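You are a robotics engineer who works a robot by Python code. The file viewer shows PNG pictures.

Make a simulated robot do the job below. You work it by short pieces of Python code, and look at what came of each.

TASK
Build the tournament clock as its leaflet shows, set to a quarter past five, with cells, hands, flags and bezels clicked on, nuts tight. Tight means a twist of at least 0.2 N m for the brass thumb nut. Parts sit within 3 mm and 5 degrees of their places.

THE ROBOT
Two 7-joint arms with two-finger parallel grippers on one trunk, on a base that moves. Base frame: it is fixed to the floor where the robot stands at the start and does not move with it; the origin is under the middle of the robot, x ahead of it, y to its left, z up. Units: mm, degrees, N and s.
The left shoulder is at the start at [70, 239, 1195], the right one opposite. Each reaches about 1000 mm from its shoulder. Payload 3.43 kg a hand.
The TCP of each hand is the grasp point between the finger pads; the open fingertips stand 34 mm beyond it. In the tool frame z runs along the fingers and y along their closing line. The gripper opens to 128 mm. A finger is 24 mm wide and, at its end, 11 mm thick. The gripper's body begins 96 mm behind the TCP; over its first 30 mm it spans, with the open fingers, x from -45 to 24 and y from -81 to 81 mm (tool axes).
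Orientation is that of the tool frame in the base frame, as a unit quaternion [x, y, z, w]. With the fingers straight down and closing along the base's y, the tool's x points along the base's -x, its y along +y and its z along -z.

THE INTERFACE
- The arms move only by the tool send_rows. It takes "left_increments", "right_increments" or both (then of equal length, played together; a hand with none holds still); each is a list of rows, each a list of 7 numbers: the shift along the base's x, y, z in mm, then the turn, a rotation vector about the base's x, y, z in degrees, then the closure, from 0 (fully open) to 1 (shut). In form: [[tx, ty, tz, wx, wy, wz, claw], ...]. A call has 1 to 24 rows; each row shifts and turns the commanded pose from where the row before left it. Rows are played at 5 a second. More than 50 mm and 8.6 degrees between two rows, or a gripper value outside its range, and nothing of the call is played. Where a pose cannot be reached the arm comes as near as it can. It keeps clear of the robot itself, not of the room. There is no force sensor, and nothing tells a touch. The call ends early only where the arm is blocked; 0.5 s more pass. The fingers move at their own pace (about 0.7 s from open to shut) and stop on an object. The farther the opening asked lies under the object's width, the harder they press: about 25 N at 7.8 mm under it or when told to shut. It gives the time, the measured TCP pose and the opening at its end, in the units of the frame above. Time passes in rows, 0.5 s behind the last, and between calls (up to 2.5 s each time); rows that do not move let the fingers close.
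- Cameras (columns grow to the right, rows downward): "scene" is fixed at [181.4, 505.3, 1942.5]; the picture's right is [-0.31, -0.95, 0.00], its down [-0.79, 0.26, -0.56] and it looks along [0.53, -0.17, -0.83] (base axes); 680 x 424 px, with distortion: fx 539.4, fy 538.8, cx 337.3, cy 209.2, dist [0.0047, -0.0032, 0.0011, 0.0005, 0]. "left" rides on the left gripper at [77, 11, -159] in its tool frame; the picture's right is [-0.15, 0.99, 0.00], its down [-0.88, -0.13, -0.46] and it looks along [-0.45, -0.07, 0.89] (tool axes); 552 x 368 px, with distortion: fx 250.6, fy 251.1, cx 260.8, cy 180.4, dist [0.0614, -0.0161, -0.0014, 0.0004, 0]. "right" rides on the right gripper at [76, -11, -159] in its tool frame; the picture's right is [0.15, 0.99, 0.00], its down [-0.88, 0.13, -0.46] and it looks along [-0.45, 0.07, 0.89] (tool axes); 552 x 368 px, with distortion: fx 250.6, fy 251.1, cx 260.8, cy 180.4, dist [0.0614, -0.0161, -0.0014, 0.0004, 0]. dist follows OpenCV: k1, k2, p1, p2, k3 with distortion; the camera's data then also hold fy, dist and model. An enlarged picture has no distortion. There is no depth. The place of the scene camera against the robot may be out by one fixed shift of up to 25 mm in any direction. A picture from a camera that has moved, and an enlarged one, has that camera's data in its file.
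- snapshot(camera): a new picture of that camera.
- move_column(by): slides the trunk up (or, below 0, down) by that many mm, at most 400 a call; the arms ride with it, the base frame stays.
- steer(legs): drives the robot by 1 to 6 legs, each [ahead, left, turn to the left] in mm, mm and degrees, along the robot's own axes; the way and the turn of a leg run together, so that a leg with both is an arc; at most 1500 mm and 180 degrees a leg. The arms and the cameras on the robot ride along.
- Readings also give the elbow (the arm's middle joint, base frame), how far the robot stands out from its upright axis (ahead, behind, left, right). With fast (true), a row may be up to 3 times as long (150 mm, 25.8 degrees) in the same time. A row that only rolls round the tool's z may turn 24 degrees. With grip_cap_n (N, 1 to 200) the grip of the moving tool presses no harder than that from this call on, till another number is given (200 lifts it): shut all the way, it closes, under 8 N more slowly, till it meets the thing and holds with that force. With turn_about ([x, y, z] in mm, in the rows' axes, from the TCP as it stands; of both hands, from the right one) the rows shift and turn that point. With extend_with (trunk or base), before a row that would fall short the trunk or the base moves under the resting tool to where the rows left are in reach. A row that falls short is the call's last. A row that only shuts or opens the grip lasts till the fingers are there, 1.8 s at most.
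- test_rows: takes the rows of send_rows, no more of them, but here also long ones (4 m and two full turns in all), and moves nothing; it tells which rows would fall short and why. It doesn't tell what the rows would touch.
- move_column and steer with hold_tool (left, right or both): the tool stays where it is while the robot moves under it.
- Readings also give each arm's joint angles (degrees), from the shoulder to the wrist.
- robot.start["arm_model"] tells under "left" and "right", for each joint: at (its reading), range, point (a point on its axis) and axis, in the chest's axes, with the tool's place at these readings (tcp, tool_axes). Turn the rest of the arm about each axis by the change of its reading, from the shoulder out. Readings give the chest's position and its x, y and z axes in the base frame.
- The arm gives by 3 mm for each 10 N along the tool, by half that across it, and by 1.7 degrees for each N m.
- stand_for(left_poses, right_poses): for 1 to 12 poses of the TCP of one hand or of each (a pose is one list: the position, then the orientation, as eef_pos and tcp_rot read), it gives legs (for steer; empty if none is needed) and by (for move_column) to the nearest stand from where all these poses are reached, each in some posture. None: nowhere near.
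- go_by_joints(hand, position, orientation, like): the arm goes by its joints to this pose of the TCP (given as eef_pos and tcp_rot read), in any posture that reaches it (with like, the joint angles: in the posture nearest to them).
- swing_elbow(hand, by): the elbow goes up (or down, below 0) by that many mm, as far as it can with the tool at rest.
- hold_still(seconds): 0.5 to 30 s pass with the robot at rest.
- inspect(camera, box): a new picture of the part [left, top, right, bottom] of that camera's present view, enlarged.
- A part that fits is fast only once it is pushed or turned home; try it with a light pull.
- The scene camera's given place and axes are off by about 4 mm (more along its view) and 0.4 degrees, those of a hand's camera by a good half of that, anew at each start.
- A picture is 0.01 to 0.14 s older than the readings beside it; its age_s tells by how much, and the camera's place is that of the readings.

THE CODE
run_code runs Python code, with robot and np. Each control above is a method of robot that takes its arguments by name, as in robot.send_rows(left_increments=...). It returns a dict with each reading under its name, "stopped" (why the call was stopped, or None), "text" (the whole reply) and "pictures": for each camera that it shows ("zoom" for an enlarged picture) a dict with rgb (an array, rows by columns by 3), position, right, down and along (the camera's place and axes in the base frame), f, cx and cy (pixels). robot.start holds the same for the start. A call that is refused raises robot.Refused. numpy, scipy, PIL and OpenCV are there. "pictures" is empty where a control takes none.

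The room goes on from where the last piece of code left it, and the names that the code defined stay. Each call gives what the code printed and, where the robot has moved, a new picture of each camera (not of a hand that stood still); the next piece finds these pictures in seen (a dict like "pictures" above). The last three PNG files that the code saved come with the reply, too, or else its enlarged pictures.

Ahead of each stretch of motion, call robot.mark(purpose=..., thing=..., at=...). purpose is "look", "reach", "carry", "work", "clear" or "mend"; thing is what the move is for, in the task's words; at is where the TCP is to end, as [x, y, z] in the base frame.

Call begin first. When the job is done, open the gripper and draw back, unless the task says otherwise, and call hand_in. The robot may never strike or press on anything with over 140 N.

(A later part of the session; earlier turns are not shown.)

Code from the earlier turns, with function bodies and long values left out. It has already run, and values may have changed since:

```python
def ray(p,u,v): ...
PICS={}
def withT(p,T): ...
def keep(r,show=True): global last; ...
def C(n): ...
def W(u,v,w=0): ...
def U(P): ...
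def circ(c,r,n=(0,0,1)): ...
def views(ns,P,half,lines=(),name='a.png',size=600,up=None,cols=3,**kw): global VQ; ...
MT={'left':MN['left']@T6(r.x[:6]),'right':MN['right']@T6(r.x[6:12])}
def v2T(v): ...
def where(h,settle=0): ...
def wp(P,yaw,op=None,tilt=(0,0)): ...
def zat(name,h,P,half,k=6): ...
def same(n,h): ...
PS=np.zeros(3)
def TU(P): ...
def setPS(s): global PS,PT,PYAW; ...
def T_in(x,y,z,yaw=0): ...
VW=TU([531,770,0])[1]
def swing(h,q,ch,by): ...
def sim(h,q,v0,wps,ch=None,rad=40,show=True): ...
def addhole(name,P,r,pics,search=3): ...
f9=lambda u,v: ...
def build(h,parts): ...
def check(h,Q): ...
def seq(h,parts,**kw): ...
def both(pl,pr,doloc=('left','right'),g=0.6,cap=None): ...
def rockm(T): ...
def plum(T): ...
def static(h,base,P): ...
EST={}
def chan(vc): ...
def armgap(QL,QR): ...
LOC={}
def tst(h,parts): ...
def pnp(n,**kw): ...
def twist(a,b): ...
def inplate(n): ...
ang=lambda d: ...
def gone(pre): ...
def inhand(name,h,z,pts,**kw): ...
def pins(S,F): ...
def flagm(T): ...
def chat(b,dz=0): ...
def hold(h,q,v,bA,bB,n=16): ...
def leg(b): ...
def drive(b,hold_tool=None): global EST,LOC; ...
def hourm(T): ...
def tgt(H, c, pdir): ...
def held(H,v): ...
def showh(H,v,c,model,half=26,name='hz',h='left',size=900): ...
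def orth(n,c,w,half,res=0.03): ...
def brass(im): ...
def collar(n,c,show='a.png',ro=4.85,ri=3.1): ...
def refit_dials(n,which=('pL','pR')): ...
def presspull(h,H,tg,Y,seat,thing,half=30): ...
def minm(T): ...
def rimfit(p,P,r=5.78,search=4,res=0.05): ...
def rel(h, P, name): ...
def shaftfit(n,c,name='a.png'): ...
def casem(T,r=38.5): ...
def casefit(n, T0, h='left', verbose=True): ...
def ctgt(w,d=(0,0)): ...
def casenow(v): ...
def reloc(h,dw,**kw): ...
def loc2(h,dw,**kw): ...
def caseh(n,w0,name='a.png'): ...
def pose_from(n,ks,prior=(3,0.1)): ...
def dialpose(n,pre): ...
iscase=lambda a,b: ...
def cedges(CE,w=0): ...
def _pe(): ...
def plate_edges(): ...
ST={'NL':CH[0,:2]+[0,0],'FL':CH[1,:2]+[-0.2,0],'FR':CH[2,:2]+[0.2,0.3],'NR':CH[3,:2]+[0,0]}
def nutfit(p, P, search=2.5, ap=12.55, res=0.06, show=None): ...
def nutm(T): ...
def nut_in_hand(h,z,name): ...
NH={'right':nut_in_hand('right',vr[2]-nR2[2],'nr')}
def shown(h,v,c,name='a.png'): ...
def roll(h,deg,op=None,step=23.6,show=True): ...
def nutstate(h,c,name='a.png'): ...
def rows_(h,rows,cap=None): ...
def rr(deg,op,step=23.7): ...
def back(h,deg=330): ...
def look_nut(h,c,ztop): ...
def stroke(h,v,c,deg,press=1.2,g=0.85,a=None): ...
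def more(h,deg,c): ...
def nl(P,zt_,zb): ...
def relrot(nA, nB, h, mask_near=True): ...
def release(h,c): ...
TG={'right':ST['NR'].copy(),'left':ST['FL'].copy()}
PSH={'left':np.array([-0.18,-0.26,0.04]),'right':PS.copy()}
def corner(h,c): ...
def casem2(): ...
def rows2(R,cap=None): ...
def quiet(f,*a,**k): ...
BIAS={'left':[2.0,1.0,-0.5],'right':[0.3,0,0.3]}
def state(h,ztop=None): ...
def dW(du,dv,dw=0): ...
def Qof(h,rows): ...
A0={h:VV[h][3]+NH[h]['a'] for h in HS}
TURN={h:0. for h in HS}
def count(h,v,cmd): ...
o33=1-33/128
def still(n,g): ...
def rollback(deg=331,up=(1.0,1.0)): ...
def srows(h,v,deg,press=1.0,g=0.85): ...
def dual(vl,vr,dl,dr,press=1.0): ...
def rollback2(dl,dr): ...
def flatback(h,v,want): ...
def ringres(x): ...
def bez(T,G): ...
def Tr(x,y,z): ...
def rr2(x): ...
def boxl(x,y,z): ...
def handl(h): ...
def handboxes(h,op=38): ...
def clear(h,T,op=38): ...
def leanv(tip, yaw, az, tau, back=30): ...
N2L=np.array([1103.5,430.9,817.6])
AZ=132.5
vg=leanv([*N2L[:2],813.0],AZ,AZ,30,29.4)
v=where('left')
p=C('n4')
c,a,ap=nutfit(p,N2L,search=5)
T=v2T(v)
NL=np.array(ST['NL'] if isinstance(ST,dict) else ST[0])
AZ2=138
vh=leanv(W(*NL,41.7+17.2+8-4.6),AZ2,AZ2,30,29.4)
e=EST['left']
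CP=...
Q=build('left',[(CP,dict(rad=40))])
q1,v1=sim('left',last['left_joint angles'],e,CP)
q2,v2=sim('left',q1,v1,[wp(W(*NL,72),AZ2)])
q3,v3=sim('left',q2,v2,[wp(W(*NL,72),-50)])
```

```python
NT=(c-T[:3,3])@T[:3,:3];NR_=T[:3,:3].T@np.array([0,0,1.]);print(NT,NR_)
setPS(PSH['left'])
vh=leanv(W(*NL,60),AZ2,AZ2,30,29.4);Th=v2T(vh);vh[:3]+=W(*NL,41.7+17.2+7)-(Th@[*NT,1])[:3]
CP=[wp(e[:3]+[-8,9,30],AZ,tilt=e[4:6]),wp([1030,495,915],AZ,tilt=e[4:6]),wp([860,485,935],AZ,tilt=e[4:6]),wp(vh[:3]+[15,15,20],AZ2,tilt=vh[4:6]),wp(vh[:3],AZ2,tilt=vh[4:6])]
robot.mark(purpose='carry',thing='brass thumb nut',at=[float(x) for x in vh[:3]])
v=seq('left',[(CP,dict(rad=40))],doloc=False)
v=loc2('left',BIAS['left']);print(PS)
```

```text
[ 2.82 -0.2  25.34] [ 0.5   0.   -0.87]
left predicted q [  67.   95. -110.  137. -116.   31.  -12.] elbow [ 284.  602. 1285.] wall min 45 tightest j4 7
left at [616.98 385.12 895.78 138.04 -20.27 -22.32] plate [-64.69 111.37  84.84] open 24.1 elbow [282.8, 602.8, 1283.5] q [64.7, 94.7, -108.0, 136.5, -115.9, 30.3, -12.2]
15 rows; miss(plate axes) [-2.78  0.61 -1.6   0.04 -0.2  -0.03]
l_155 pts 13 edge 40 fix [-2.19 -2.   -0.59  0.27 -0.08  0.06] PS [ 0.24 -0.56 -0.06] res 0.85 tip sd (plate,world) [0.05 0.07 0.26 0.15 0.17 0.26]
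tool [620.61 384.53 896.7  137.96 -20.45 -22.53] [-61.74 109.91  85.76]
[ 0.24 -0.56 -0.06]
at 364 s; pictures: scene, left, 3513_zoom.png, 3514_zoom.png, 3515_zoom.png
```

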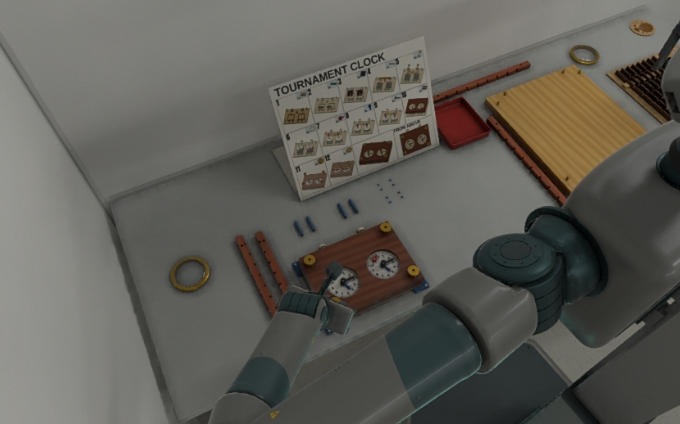

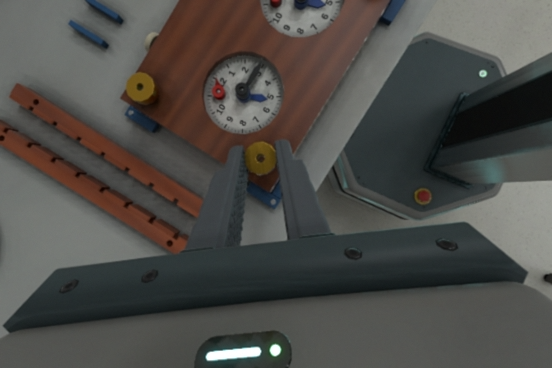

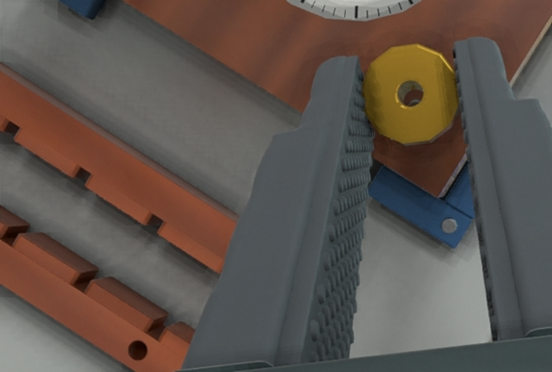

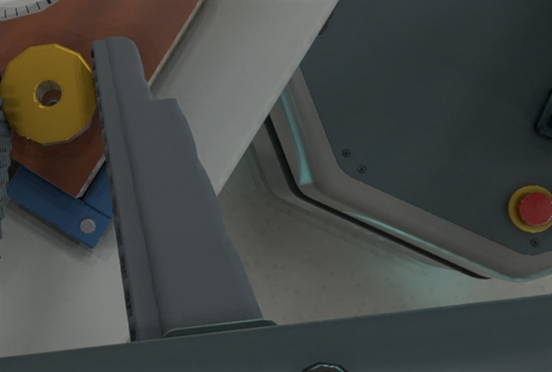

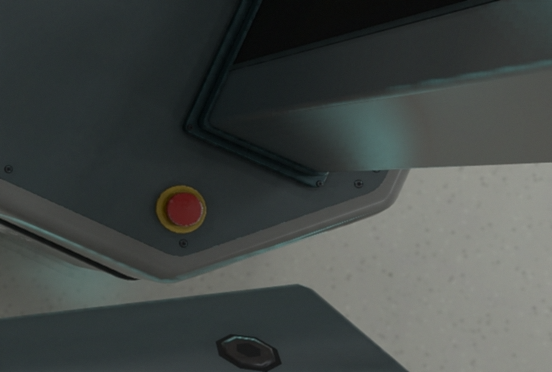

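```python
def nut4(v,name='a.png',half=20):
    T=v2T(v);top=(T@[*NT,1])[:3];zat('n4','left',top,25);same('n4','left');p=C('n4');c,a,ap=nutfit(p,top,search=3)
    n=T[:3,:3]@NR_;print('top',U(c),'bottom',U(c-n*17.2),'axis',n,'in tool',(c-T[:3,3])@T[:3,:3],'stud',NL,'cam',U(p['position']))
    views(['n4'],c,half,circ(c,3.25)+circ(c-n*17.2,3.25)+circ(W(*NL,41.7),2),size=900,name=name);return c,n
c,n=nut4(v,half=16)
```

```text
nut [632.04 374.44 876.28] hole [631.87 374.63   3.42] angle 17.9 ap 12.51 n 114 rms 0.05
top [-51.95  98.22  65.34] bottom [-51.81  98.06  48.14] axis [-0.01  0.01  1.  ] in tool [ 2.8  -0.2  25.33] stud [-52.15  99.22] cam [-79.67 113.92 261.16]
at 364 s; pictures: a.png
```

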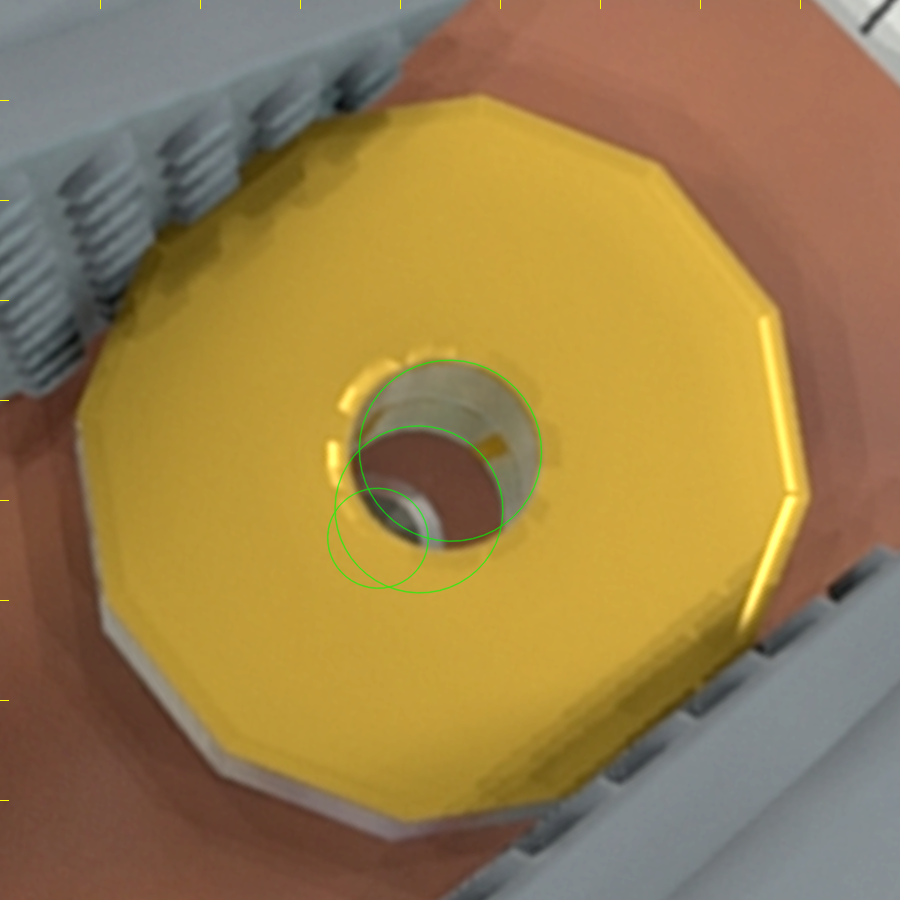

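```python
b=U(c-n*17.2);d=np.array(dW(NL[0]-b[0],NL[1]-b[1],-4.6));EST['left']=EST['left'].copy();e=EST['left']
v=seq('left',[([wp(e[:3]+d*[1.1,1.1,1],e[3],tilt=e[4:6]+0.7*(vh[4:6]-v[4:6]))],dict(n=2))],doloc=False,contact=True)
v=loc2('left',BIAS['left']);c,n=nut4(v,half=16)
```

```text
left at [617.58 386.93 892.81 137.89 -19.78 -22.35] plate [-64.38 112.74  81.87] open 24.1 elbow [285.6, 605.4, 1281.1] q [64.3, 94.2, -108.4, 136.2, -117.9, 29.9, -10.9]
2 rows; miss(plate axes) [-0.86  0.89  0.43 -0.12  0.07 -0.21]
l_156 pts 12 edge 39 fix [-1.53 -2.7   1.44  0.22 -0.02  0.01] PS [ 0.36 -0.63 -0.05] res 0.77 tip sd (plate,world) [0.05 0.06 0.26 0.13 0.14 0.26]
tool [621.08 385.44 891.65 137.87 -19.94 -22.5 ] [-61.22 110.83  80.71]
nut [632.43 375.59 871.13] hole [632.34 375.74   3.41] angle 18.2 ap 12.60 n 114 rms 0.04
top [-51.48  99.39  60.19] bottom [-51.33  99.39  42.99] axis [-0.01 -0.    1.  ] in tool [ 2.72 -0.18 25.29] stud [-52.15  99.22] cam [-79.35 113.22 256.12]
at 365 s; pictures: scene, left, a.png
```

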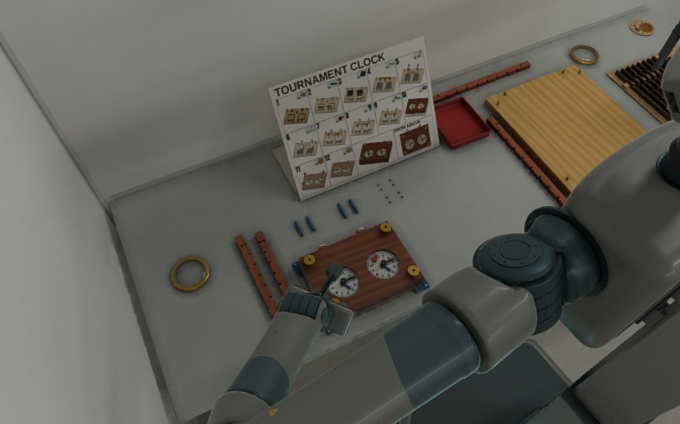

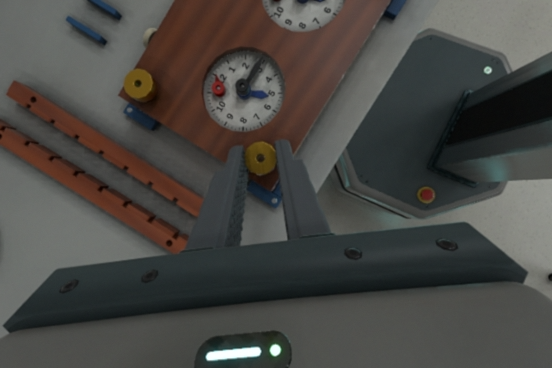

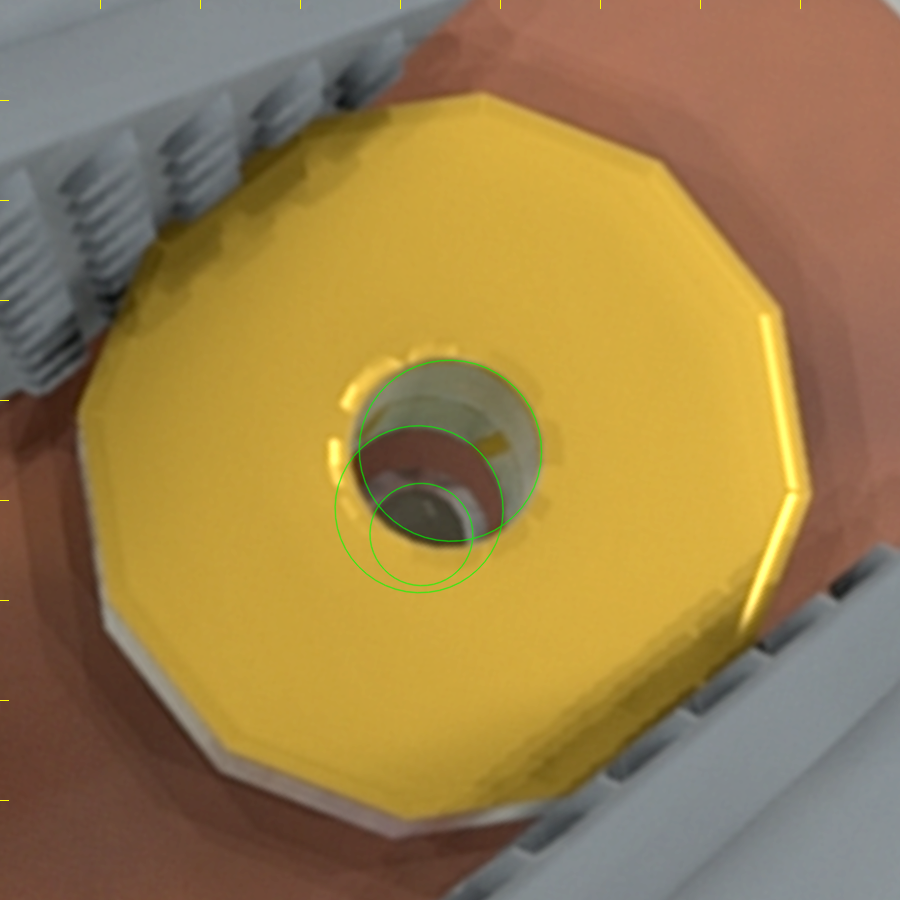

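```python
b=U(c-n*17.2);d=np.array(dW(-1.0,-0.15,0));e=EST['left']
v=seq('left',[([wp(e[:3]+d+[0,0,-1],e[3],tilt=e[4:6])],dict(n=1)),([wp(e[:3]+d+[0,0,-11.2],e[3],tilt=e[4:6])],dict(n=3))],doloc=False,contact=True)
v=loc2('left',BIAS['left']);c,n=nut4(v,half=16)
```

```text
left at [617.01 384.95 879.8  137.72 -19.83 -22.26] plate [-65.33 110.96  68.86] open 23.7 elbow [289.9, 609.1, 1276.3] q [63.4, 93.1, -109.4, 135.2, -120.2, 28.6, -9.6]
4 rows; miss(plate axes) [-0.71 -0.84 -1.38 -0.29  0.03 -0.13]
l_157 pts 11 edge 37 fix [-2.37 -1.5  -0.16  0.2  -0.05 -0.02] PS [ 0.1  -0.68  0.01] res 0.76 tip sd (plate,world) [0.05 0.06 0.23 0.11 0.12 0.23]
tool [620.29 384.96 880.26 137.72 -19.95 -22.43] [-61.71 110.59  69.32]
nut [631.97 374.91 859.73] hole [631.5  375.24   3.4 ] angle 21.2 ap 12.35 n 114 rms 0.05
top [-51.67  98.89  48.79] bottom [-51.52  98.9   31.59] axis [-0.01 -0.    1.  ] in tool [ 3.07 -0.29 25.49] stud [-52.15  99.22] cam [-79.82 112.89 244.73]
at 367 s; pictures: scene, left, a.png
```

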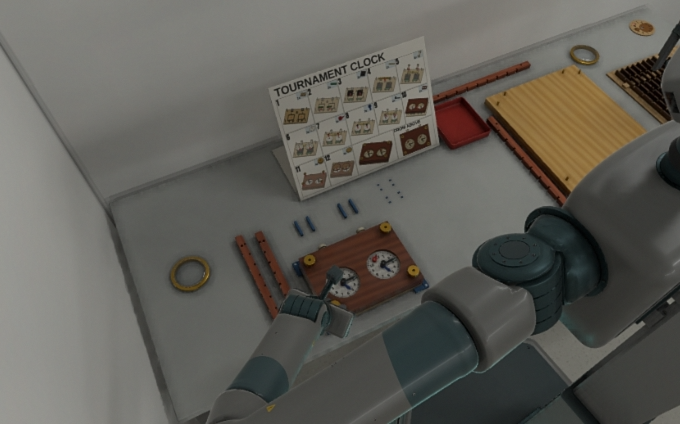

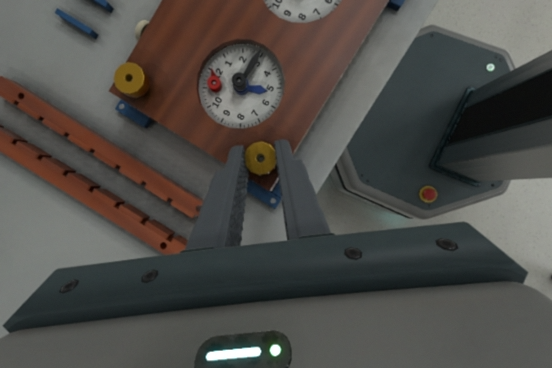

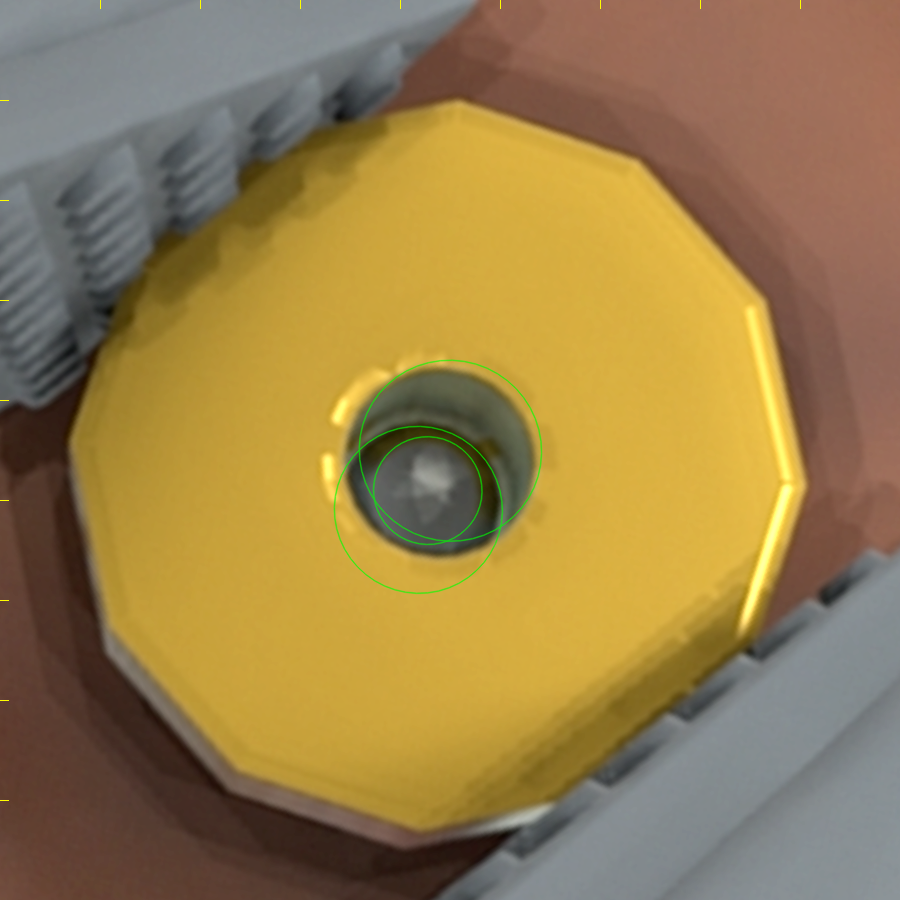

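```python
TG['left']=NL.copy();TURN['left']=0
EST['left']=EST['left'].copy();EST['left'][:3]=v[:3]+[0,0,-0.3]
tg=W(*NL,72.3)
robot.mark(purpose='work',thing='brass thumb nut',at=[float(x) for x in tg])
v=seq('left',[('grip',38),([wp(tg,141,36)],dict())],doloc=False,contact=True)
vl=state('left',50.4)
```

```text
left predicted q [  70.   75. -105.  140. -120.   73.   16.] elbow [ 423.  615. 1235.] wall min 45 tightest j4 4
left at [628.68 376.27 884.79 141.     0.05   0.03] plate [-54.72 100.73  73.85] open 36.1 elbow [426.2, 617.6, 1241.7] q [72.9, 74.7, -108.7, 139.7, -121.2, 71.6, 16.3]
7 rows; miss(plate axes) [-2.57  1.51  1.55  0.    0.05  0.03]
left l_158 pts 9 tcp [-52.68  99.06  73.34] yaw 140.94 lag -0.06 | in hand f -0.18 l -0.22 a -0.8 z 22.94 | nut [-0.22 -0.11 50.4 ] angle 140.1 PS [-0.34 -0.63 -0.06]
at 369 s; pictures: scene, left, nl.png
```

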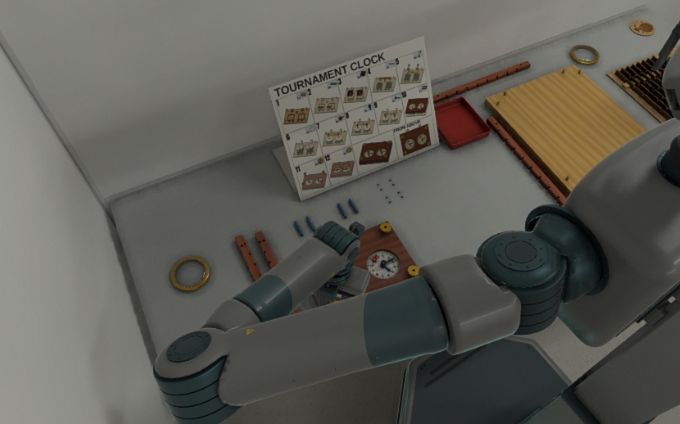

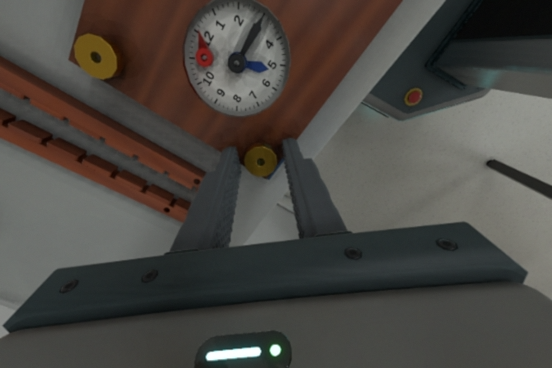

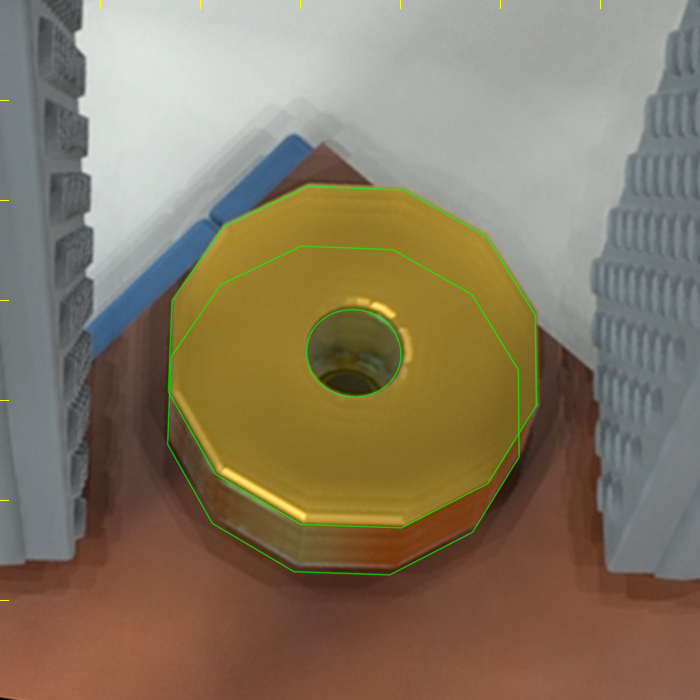

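```python
def single(h,v,deg,press=1.0):
    pre,s=srows(h,v,deg,press);return rows2({h:pre+s},cap=25)
if single('left',vl,180,1.8):
    vl=state('left');count('left',vl,180);print('wall',VW-TU(last['left_elbow'])[1]-81,last['left joints allow a turn about the tool\'s z of'])
```

```text
left q [87.7, 71.9, -126.6, 139.1, -121.5, 66.6, -160.2] elbow [449.4, 620.5, 1268.7] open 23.2
left l_159 pts 8 tcp [-52.14  99.32  72.67] yaw -38.74 lag 0.26 | in hand f 0.39 l -0.06 a 5.7 z 22.94 | nut [ 0.14 -0.18 49.72] angle -33.0 PS [-0.05 -0.93 -0.02]
    left turned 173.1 of 180.0, total 173
wall 54.528891994580135 [10.0, -340.0]
at 372 s; pictures: scene, left, nl.png
```

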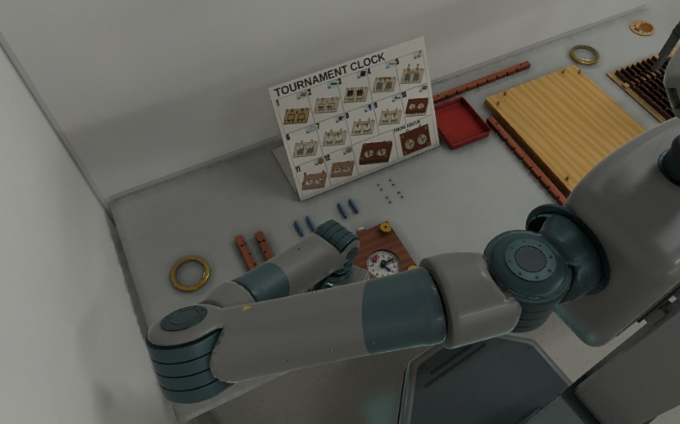

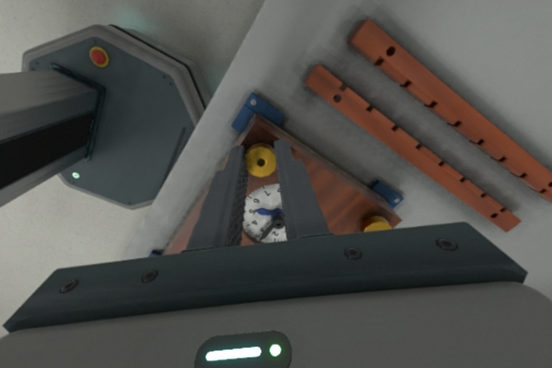

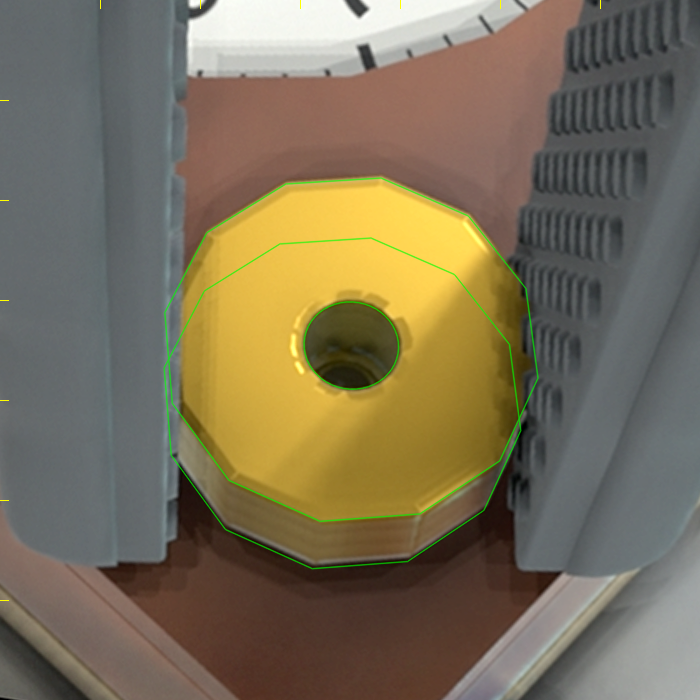

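```python
rows2({'left':still(1,o33)+rr(331.5,33)});vl=state('left',49.9);print('wall',VW-TU(last['left_elbow'])[1]-81)
```

```text
left q [61.9, 75.2, -95.7, 139.3, -120.3, 74.9, 165.8] elbow [416.8, 616.7, 1222.7] open 33.1
left l_160 pts 5 tcp [-51.23  99.85  71.78] yaw 292.74 lag 0.24 | in hand f 0.27 l -1.11 a 4.2 z 21.88 | nut [-0.11  0.03 49.9 ] angle 296.9 PS [ 0.01 -0.99  0.01]
wall 53.38328304958003
at 376 s; pictures: scene, left, nl.png
```

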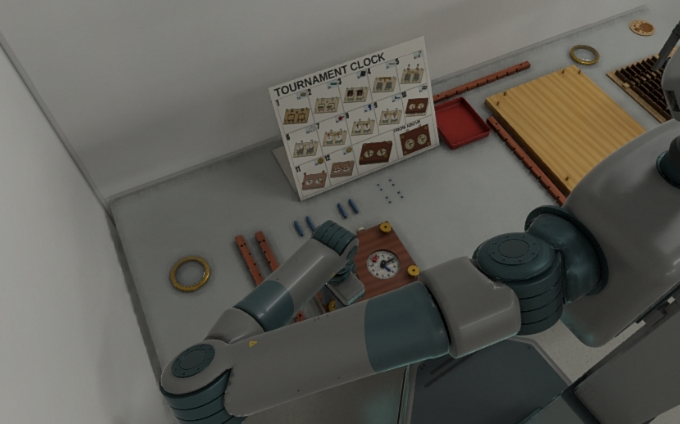

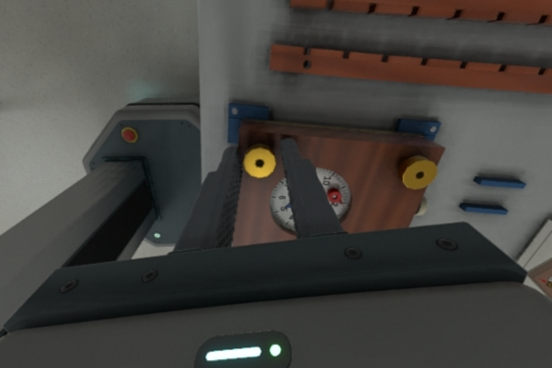

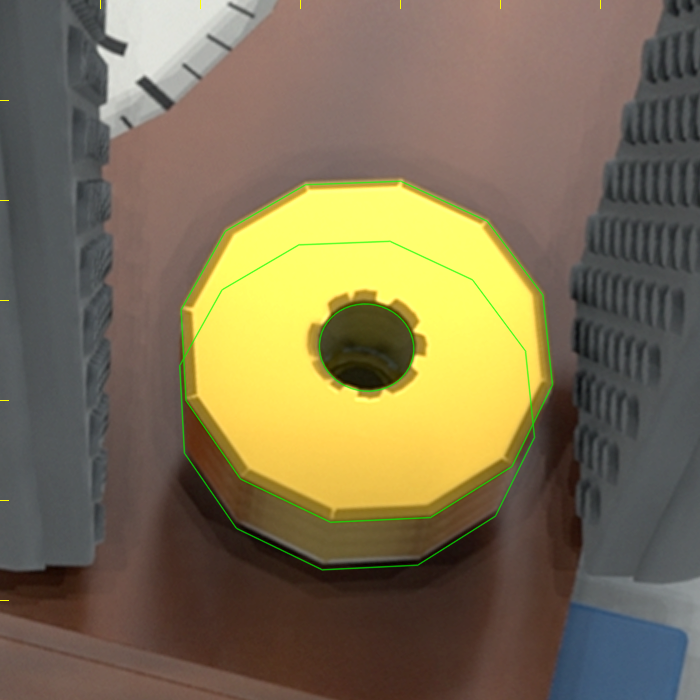

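```python
def stroke1(v,deg,press=1.0,h='left',amax=7.5):
    H=NH[h];a=H['a'];d=(held(H,v)[:3,3]-v[:3])*0.8;d[2]=0;rows=[]
    a1=0 if abs(a)<amax else float(np.clip(a,-8.4,8.4))
    if np.linalg.norm(d)>0.6 or a1: rows+=[[d[0],d[1],0,0,0,a1,o33],[0,0,0,0,0,0,o33]]
    A0[h]=v[3]+a
    return rows2({h:rows+[[0,0,0,0,0,0,1],[0,0,-press,0,0,0,1]]+rr(-deg,0)},cap=25)
if stroke1(vl,331.5):
    vl=state('left');count('left',vl,331.5)
    if abs(vl[3]-EST['left'][3])<0.45:
        zt_=U(held(NH['left'],vl)[:3,3])[2]
        d=flatback('left',vl,290);d=min(d,294.5-vl[3]);print('back',d)
        rows2({'left':still(1,o33)+rr(d,33,step=23.95)});vl=state('left',49.0)
```

```text
left q [89.2, 71.6, -128.1, 139.4, -121.3, 66.5, -159.8] elbow [455.5, 618.0, 1268.9] open 24.8
left l_161 pts 8 tcp [-52.38  99.34  70.69] yaw -38.82 lag 0.18 | in hand f 0.28 l -0.07 a 4.6 z 21.88 | nut [-0.21 -0.1  48.81] angle -34.2 PS [-0.   -1.02  0.06]
    left turned 331.1 of 331.5, total 504
back 333.32470487234673
left q [62.4, 75.1, -96.7, 139.5, -120.7, 74.7, 168.1] elbow [416.6, 615.3, 1222.2] open 32.8
left l_162 pts 5 tcp [-52.26  99.22  70.61] yaw 294.56 lag 0.23 | in hand f -0.11 l -0.10 a 1.0 z 21.61 | nut [-0.26  0.07 49.  ] angle 295.6 PS [-0.09 -1.05  0.15]
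at 385 s; pictures: scene, nl.png
```

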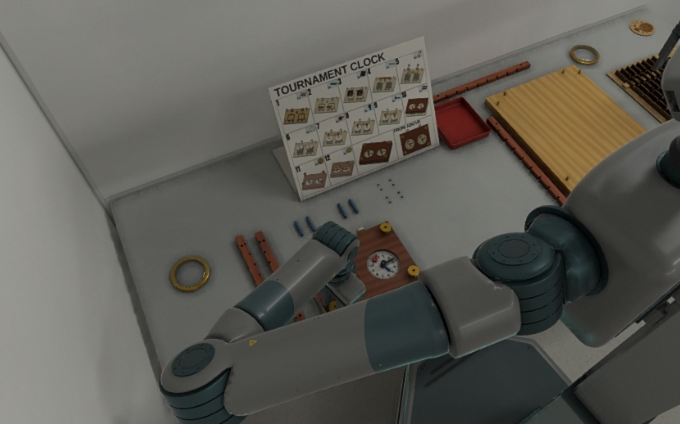

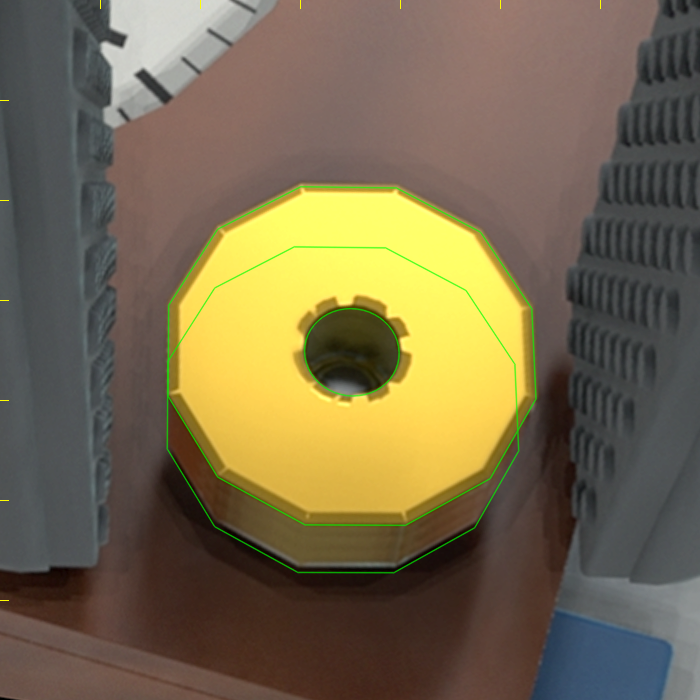

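```python
def rr(deg,op,step=23.98): n=int(np.ceil(abs(deg)/step-1e-6));return [[0,0,0,0,0,deg/n,1-op/128]]*n
def cycle(ztop):
    global vl
    if stroke1(vl,335.5,0.95):
        vl=state('left');count('left',vl,335.5)
        if abs(vl[3]-EST['left'][3])<0.45:
            d=min(flatback('left',vl,290),294.6-vl[3]);d=max(d,326);print('back',d)
            rows2({'left':still(1,o33)+rr(d,33)});vl=state('left',ztop);print('wall',VW-TU(last['left_elbow'])[1]-81)
cycle(48.1)
```

```text
left q [89.1, 71.8, -128.4, 139.2, -121.8, 65.7, -161.9] elbow [449.2, 618.3, 1268.6] open 24.0
left l_163 pts 8 tcp [-52.16  99.26  69.66] yaw -40.78 lag 0.39 | in hand f -0.07 l -0.04 a 0.1 z 21.61 | nut [-0.11  0.01 48.05] angle -40.7 PS [-0.02 -0.99  0.12]
    left turned 336.3 of 335.5, total 840
back 330.11857471719185
left q [61.5, 75.0, -95.6, 139.3, -120.6, 74.8, 162.5] elbow [417.3, 616.2, 1221.2] open 33.2
left l_164 pts 4 tcp [-51.31  99.15  70.11] yaw 289.31 lag 0.37 | in hand f -0.35 l -0.97 a -0.0 z 22.01 | nut [-0.19  0.05 48.1 ] angle 289.3 PS [-0.2  -1.09  0.13]
wall 53.95278729136527
at 393 s; pictures: scene, left, nl.png
```

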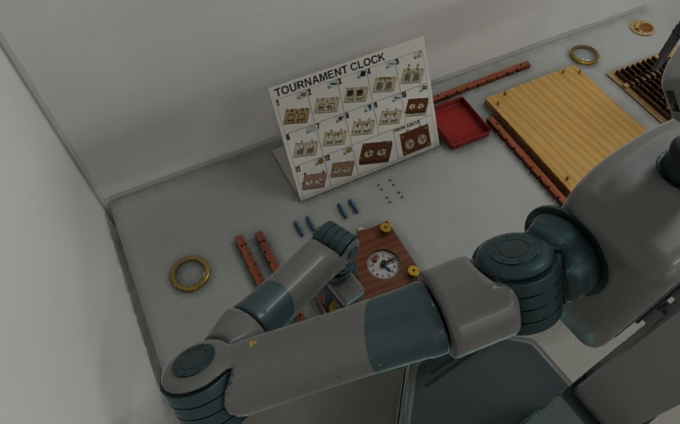

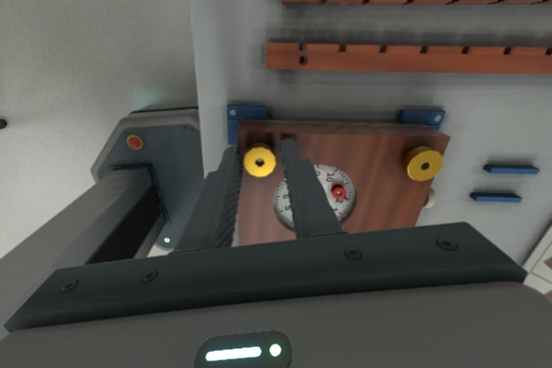

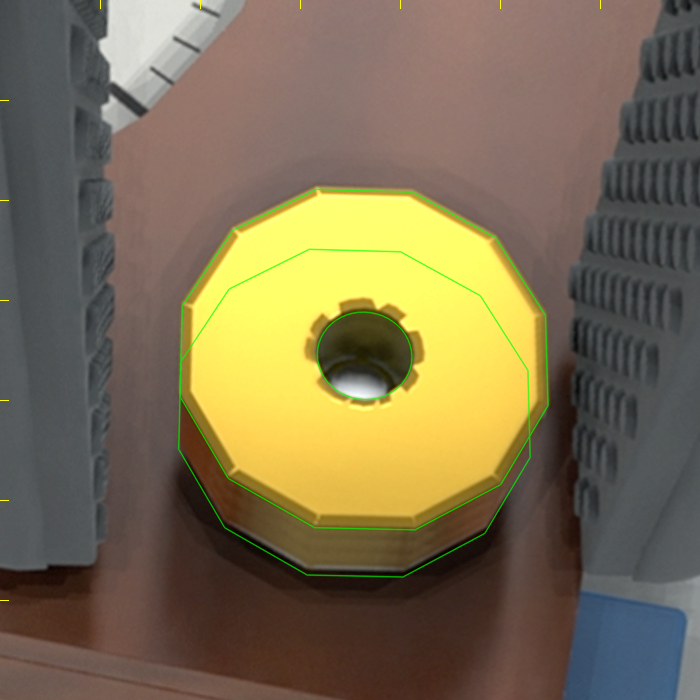

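```python
cycle(47.2)
```

```text
left q [88.6, 71.9, -127.8, 139.2, -121.8, 66.0, -167.1] elbow [448.5, 616.8, 1270.5] open 23.5
left l_165 pts 8 tcp [-52.24  99.22  69.79] yaw -45.98 lag 0.58 | in hand f -0.46 l -0.02 a 6.2 z 22.01 | nut [-0.41  0.33 47.78] angle -39.8 PS [-0.13 -1.11  0.14]
    left turned 329.1 of 335.5, total 1170
at 397 s; pictures: scene, left, nl.png
```

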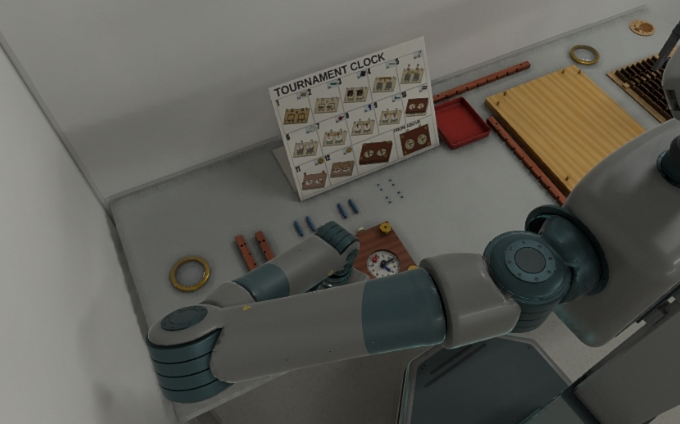

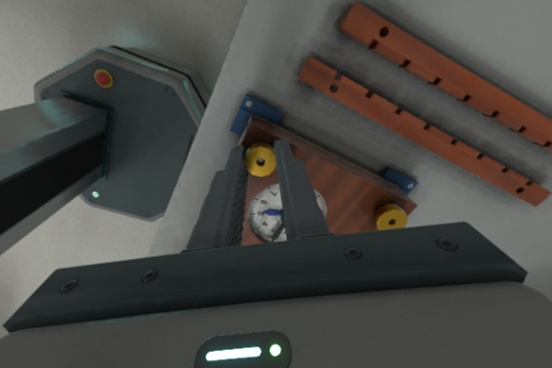

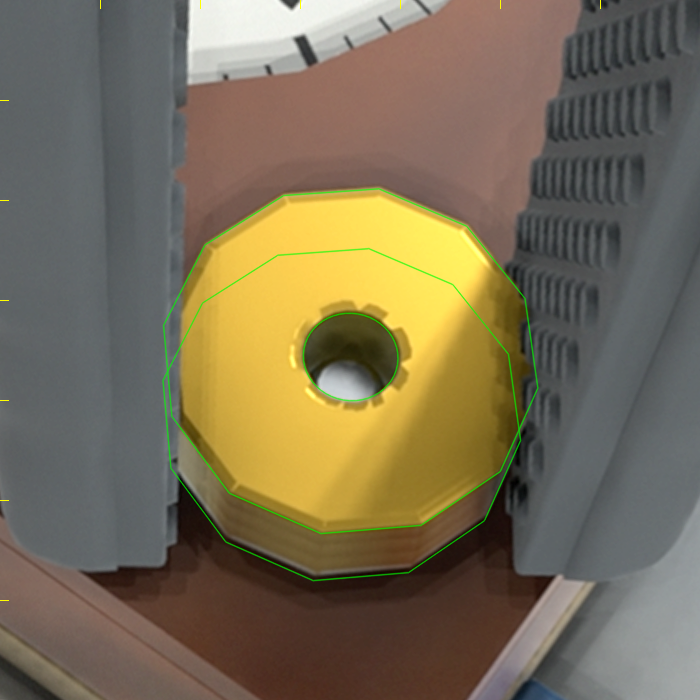

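```python
rows2({'left':still(1,o33)+rr(335.6,33)});vl=state('left',47.2)
```

```text
left q [62.0, 75.1, -96.6, 139.4, -121.0, 74.5, 162.8] elbow [417.4, 612.9, 1222.6] open 33.1
left l_166 pts 4 tcp [-52.84  99.47  69.16] yaw 289.29 lag 0.25 | in hand f 0.07 l 0.47 a 1.1 z 21.96 | nut [-0.21  0.22 47.2 ] angle 290.4 PS [-0.31 -1.09  0.19]
at 401 s; pictures: scene, left, nl.png
```

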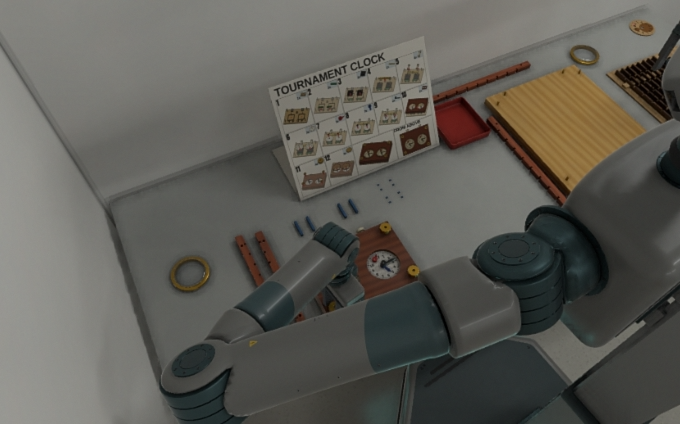

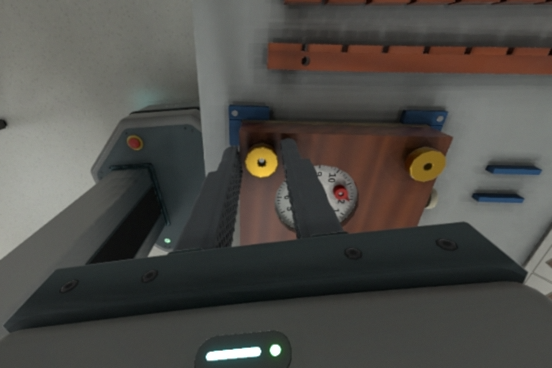

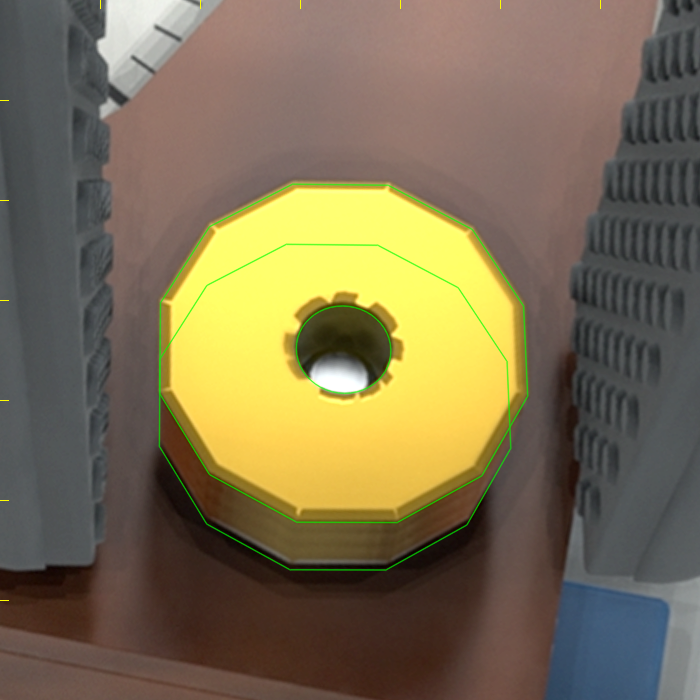

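```python
if stroke1(vl,306,0.9):
    vl=state('left');count('left',vl,300);print(last['left_gripper_width'])
```

```text
left q [87.3, 72.4, -126.3, 139.5, -121.9, 66.7, -137.7] elbow [446.3, 615.8, 1263.5] open 23.3
left l_167 pts 8 tcp [-52.98  99.69  67.74] yaw -16.24 lag 0.72 | in hand f 0.79 l 0.02 a -8.4 z 21.96 | nut [-0.1   0.13 45.78] angle -24.6 PS [-0.05 -0.76  0.1 ]
    left turned 315.0 of 300.0, total 1485
23.3
at 405 s; pictures: scene, left, nl.png
```

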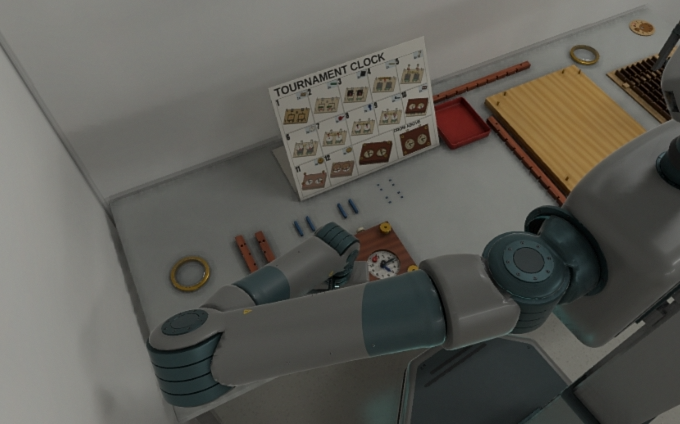

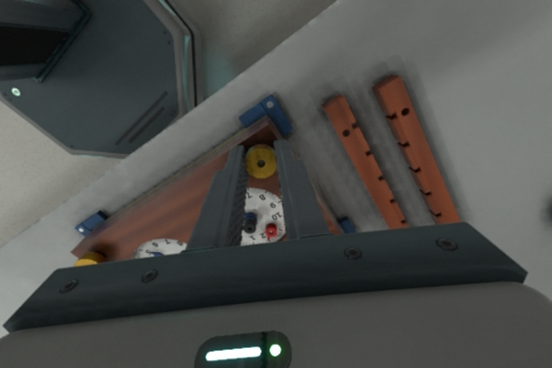

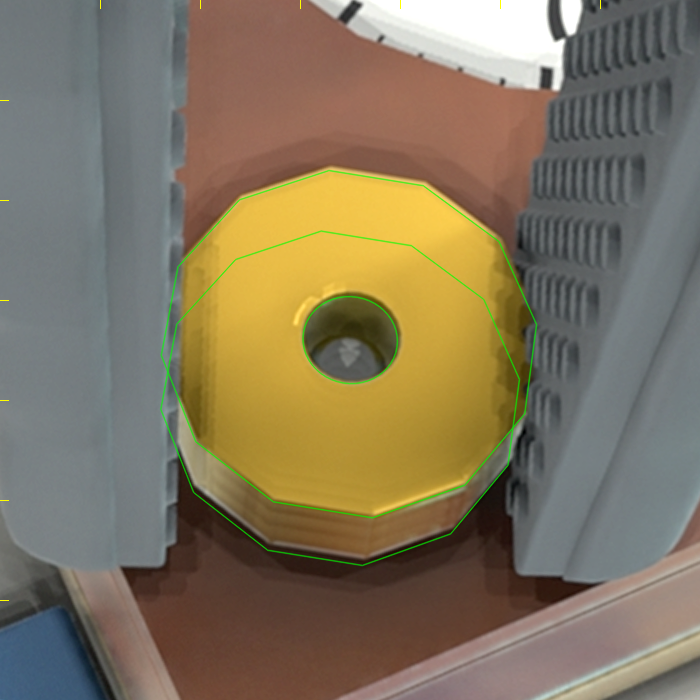

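```python
rows2({'left':rr(-14,0)});vl=state('left');count('left',vl,7);print(last['left_gripper_width'])
```

```text
left q [84.6, 72.7, -123.3, 139.3, -122.0, 67.6, -151.8] elbow [445.3, 621.0, 1261.3] open 23.3
left l_168 pts 8 tcp [-53.03  99.8   67.77] yaw -29.80 lag 1.16 | in hand f 1.11 l -0.05 a -5.8 z 21.96 | nut [-0.06 -0.09 45.81] angle -35.6 PS [-0.04 -0.97  0.14]
    left turned 10.9 of 7.0, total 1495
23.3
at 406 s; pictures: scene, left, nl.png
```

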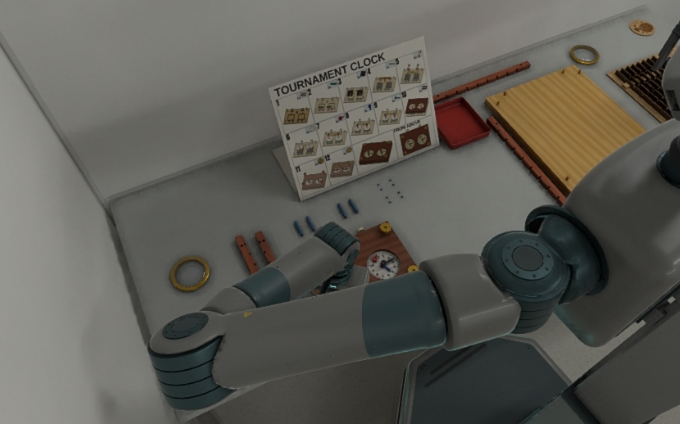

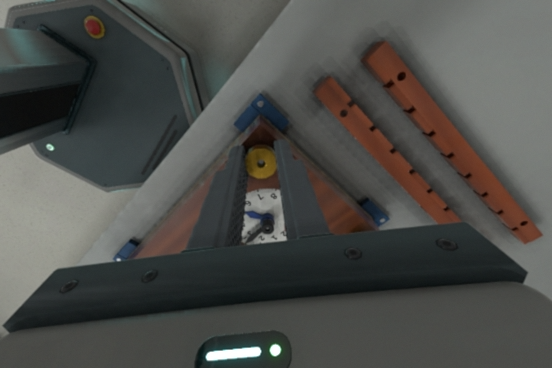

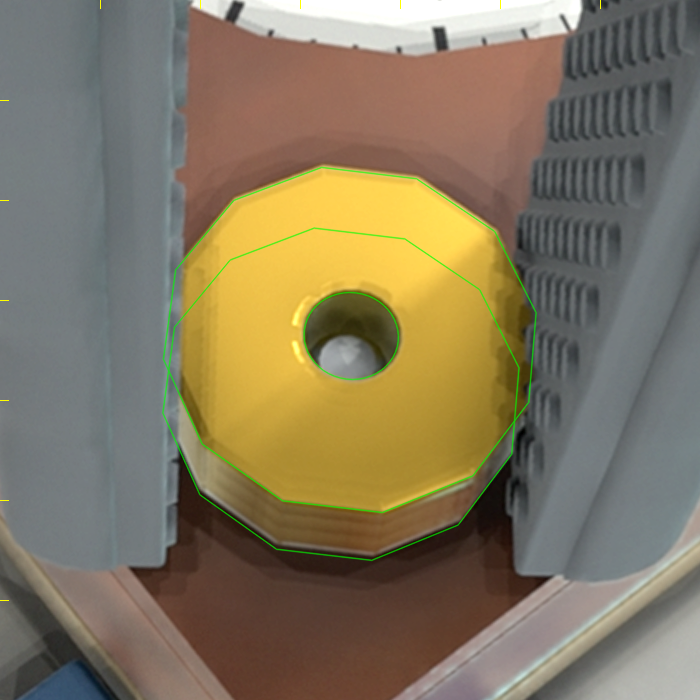

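```python
nA=LOC['left'][0];a0=vl[3]+NH['left']['a']
robot.mark(purpose='clear',thing='brass thumb nut',at=[float(x) for x in vl[:3]])
rows2({'left':still(1,1-38/128)});vl=state('left',46.5)
y=relrot(nA,LOC['left'][0],'left');print('twist about %.2f N m'%(-y/1.7),'nut moved %.1f'%((vl[3]+NH['left']['a']-a0+15)%30-15))
```

```text
left q [84.7, 72.5, -123.3, 139.2, -121.8, 67.6, -152.7] elbow [443.4, 618.1, 1259.4] open 38.2
left l_169 pts 10 tcp [-52.35  99.24  67.97] yaw -30.84 lag 0.12 | in hand f -0.14 l 0.00 a -5.0 z 21.47 | nut [-0.35  0.18 46.5 ] angle -35.8 PS [-0.13 -1.09  0.1 ]
tool moved [-1.14 -0.29 -0.8 ] tilt [0.02 0.53] yaw -1.154 n 66 med px 0.43
twist about 0.68 N m nut moved -0.3
at 406 s; pictures: scene, left, nl.png
```

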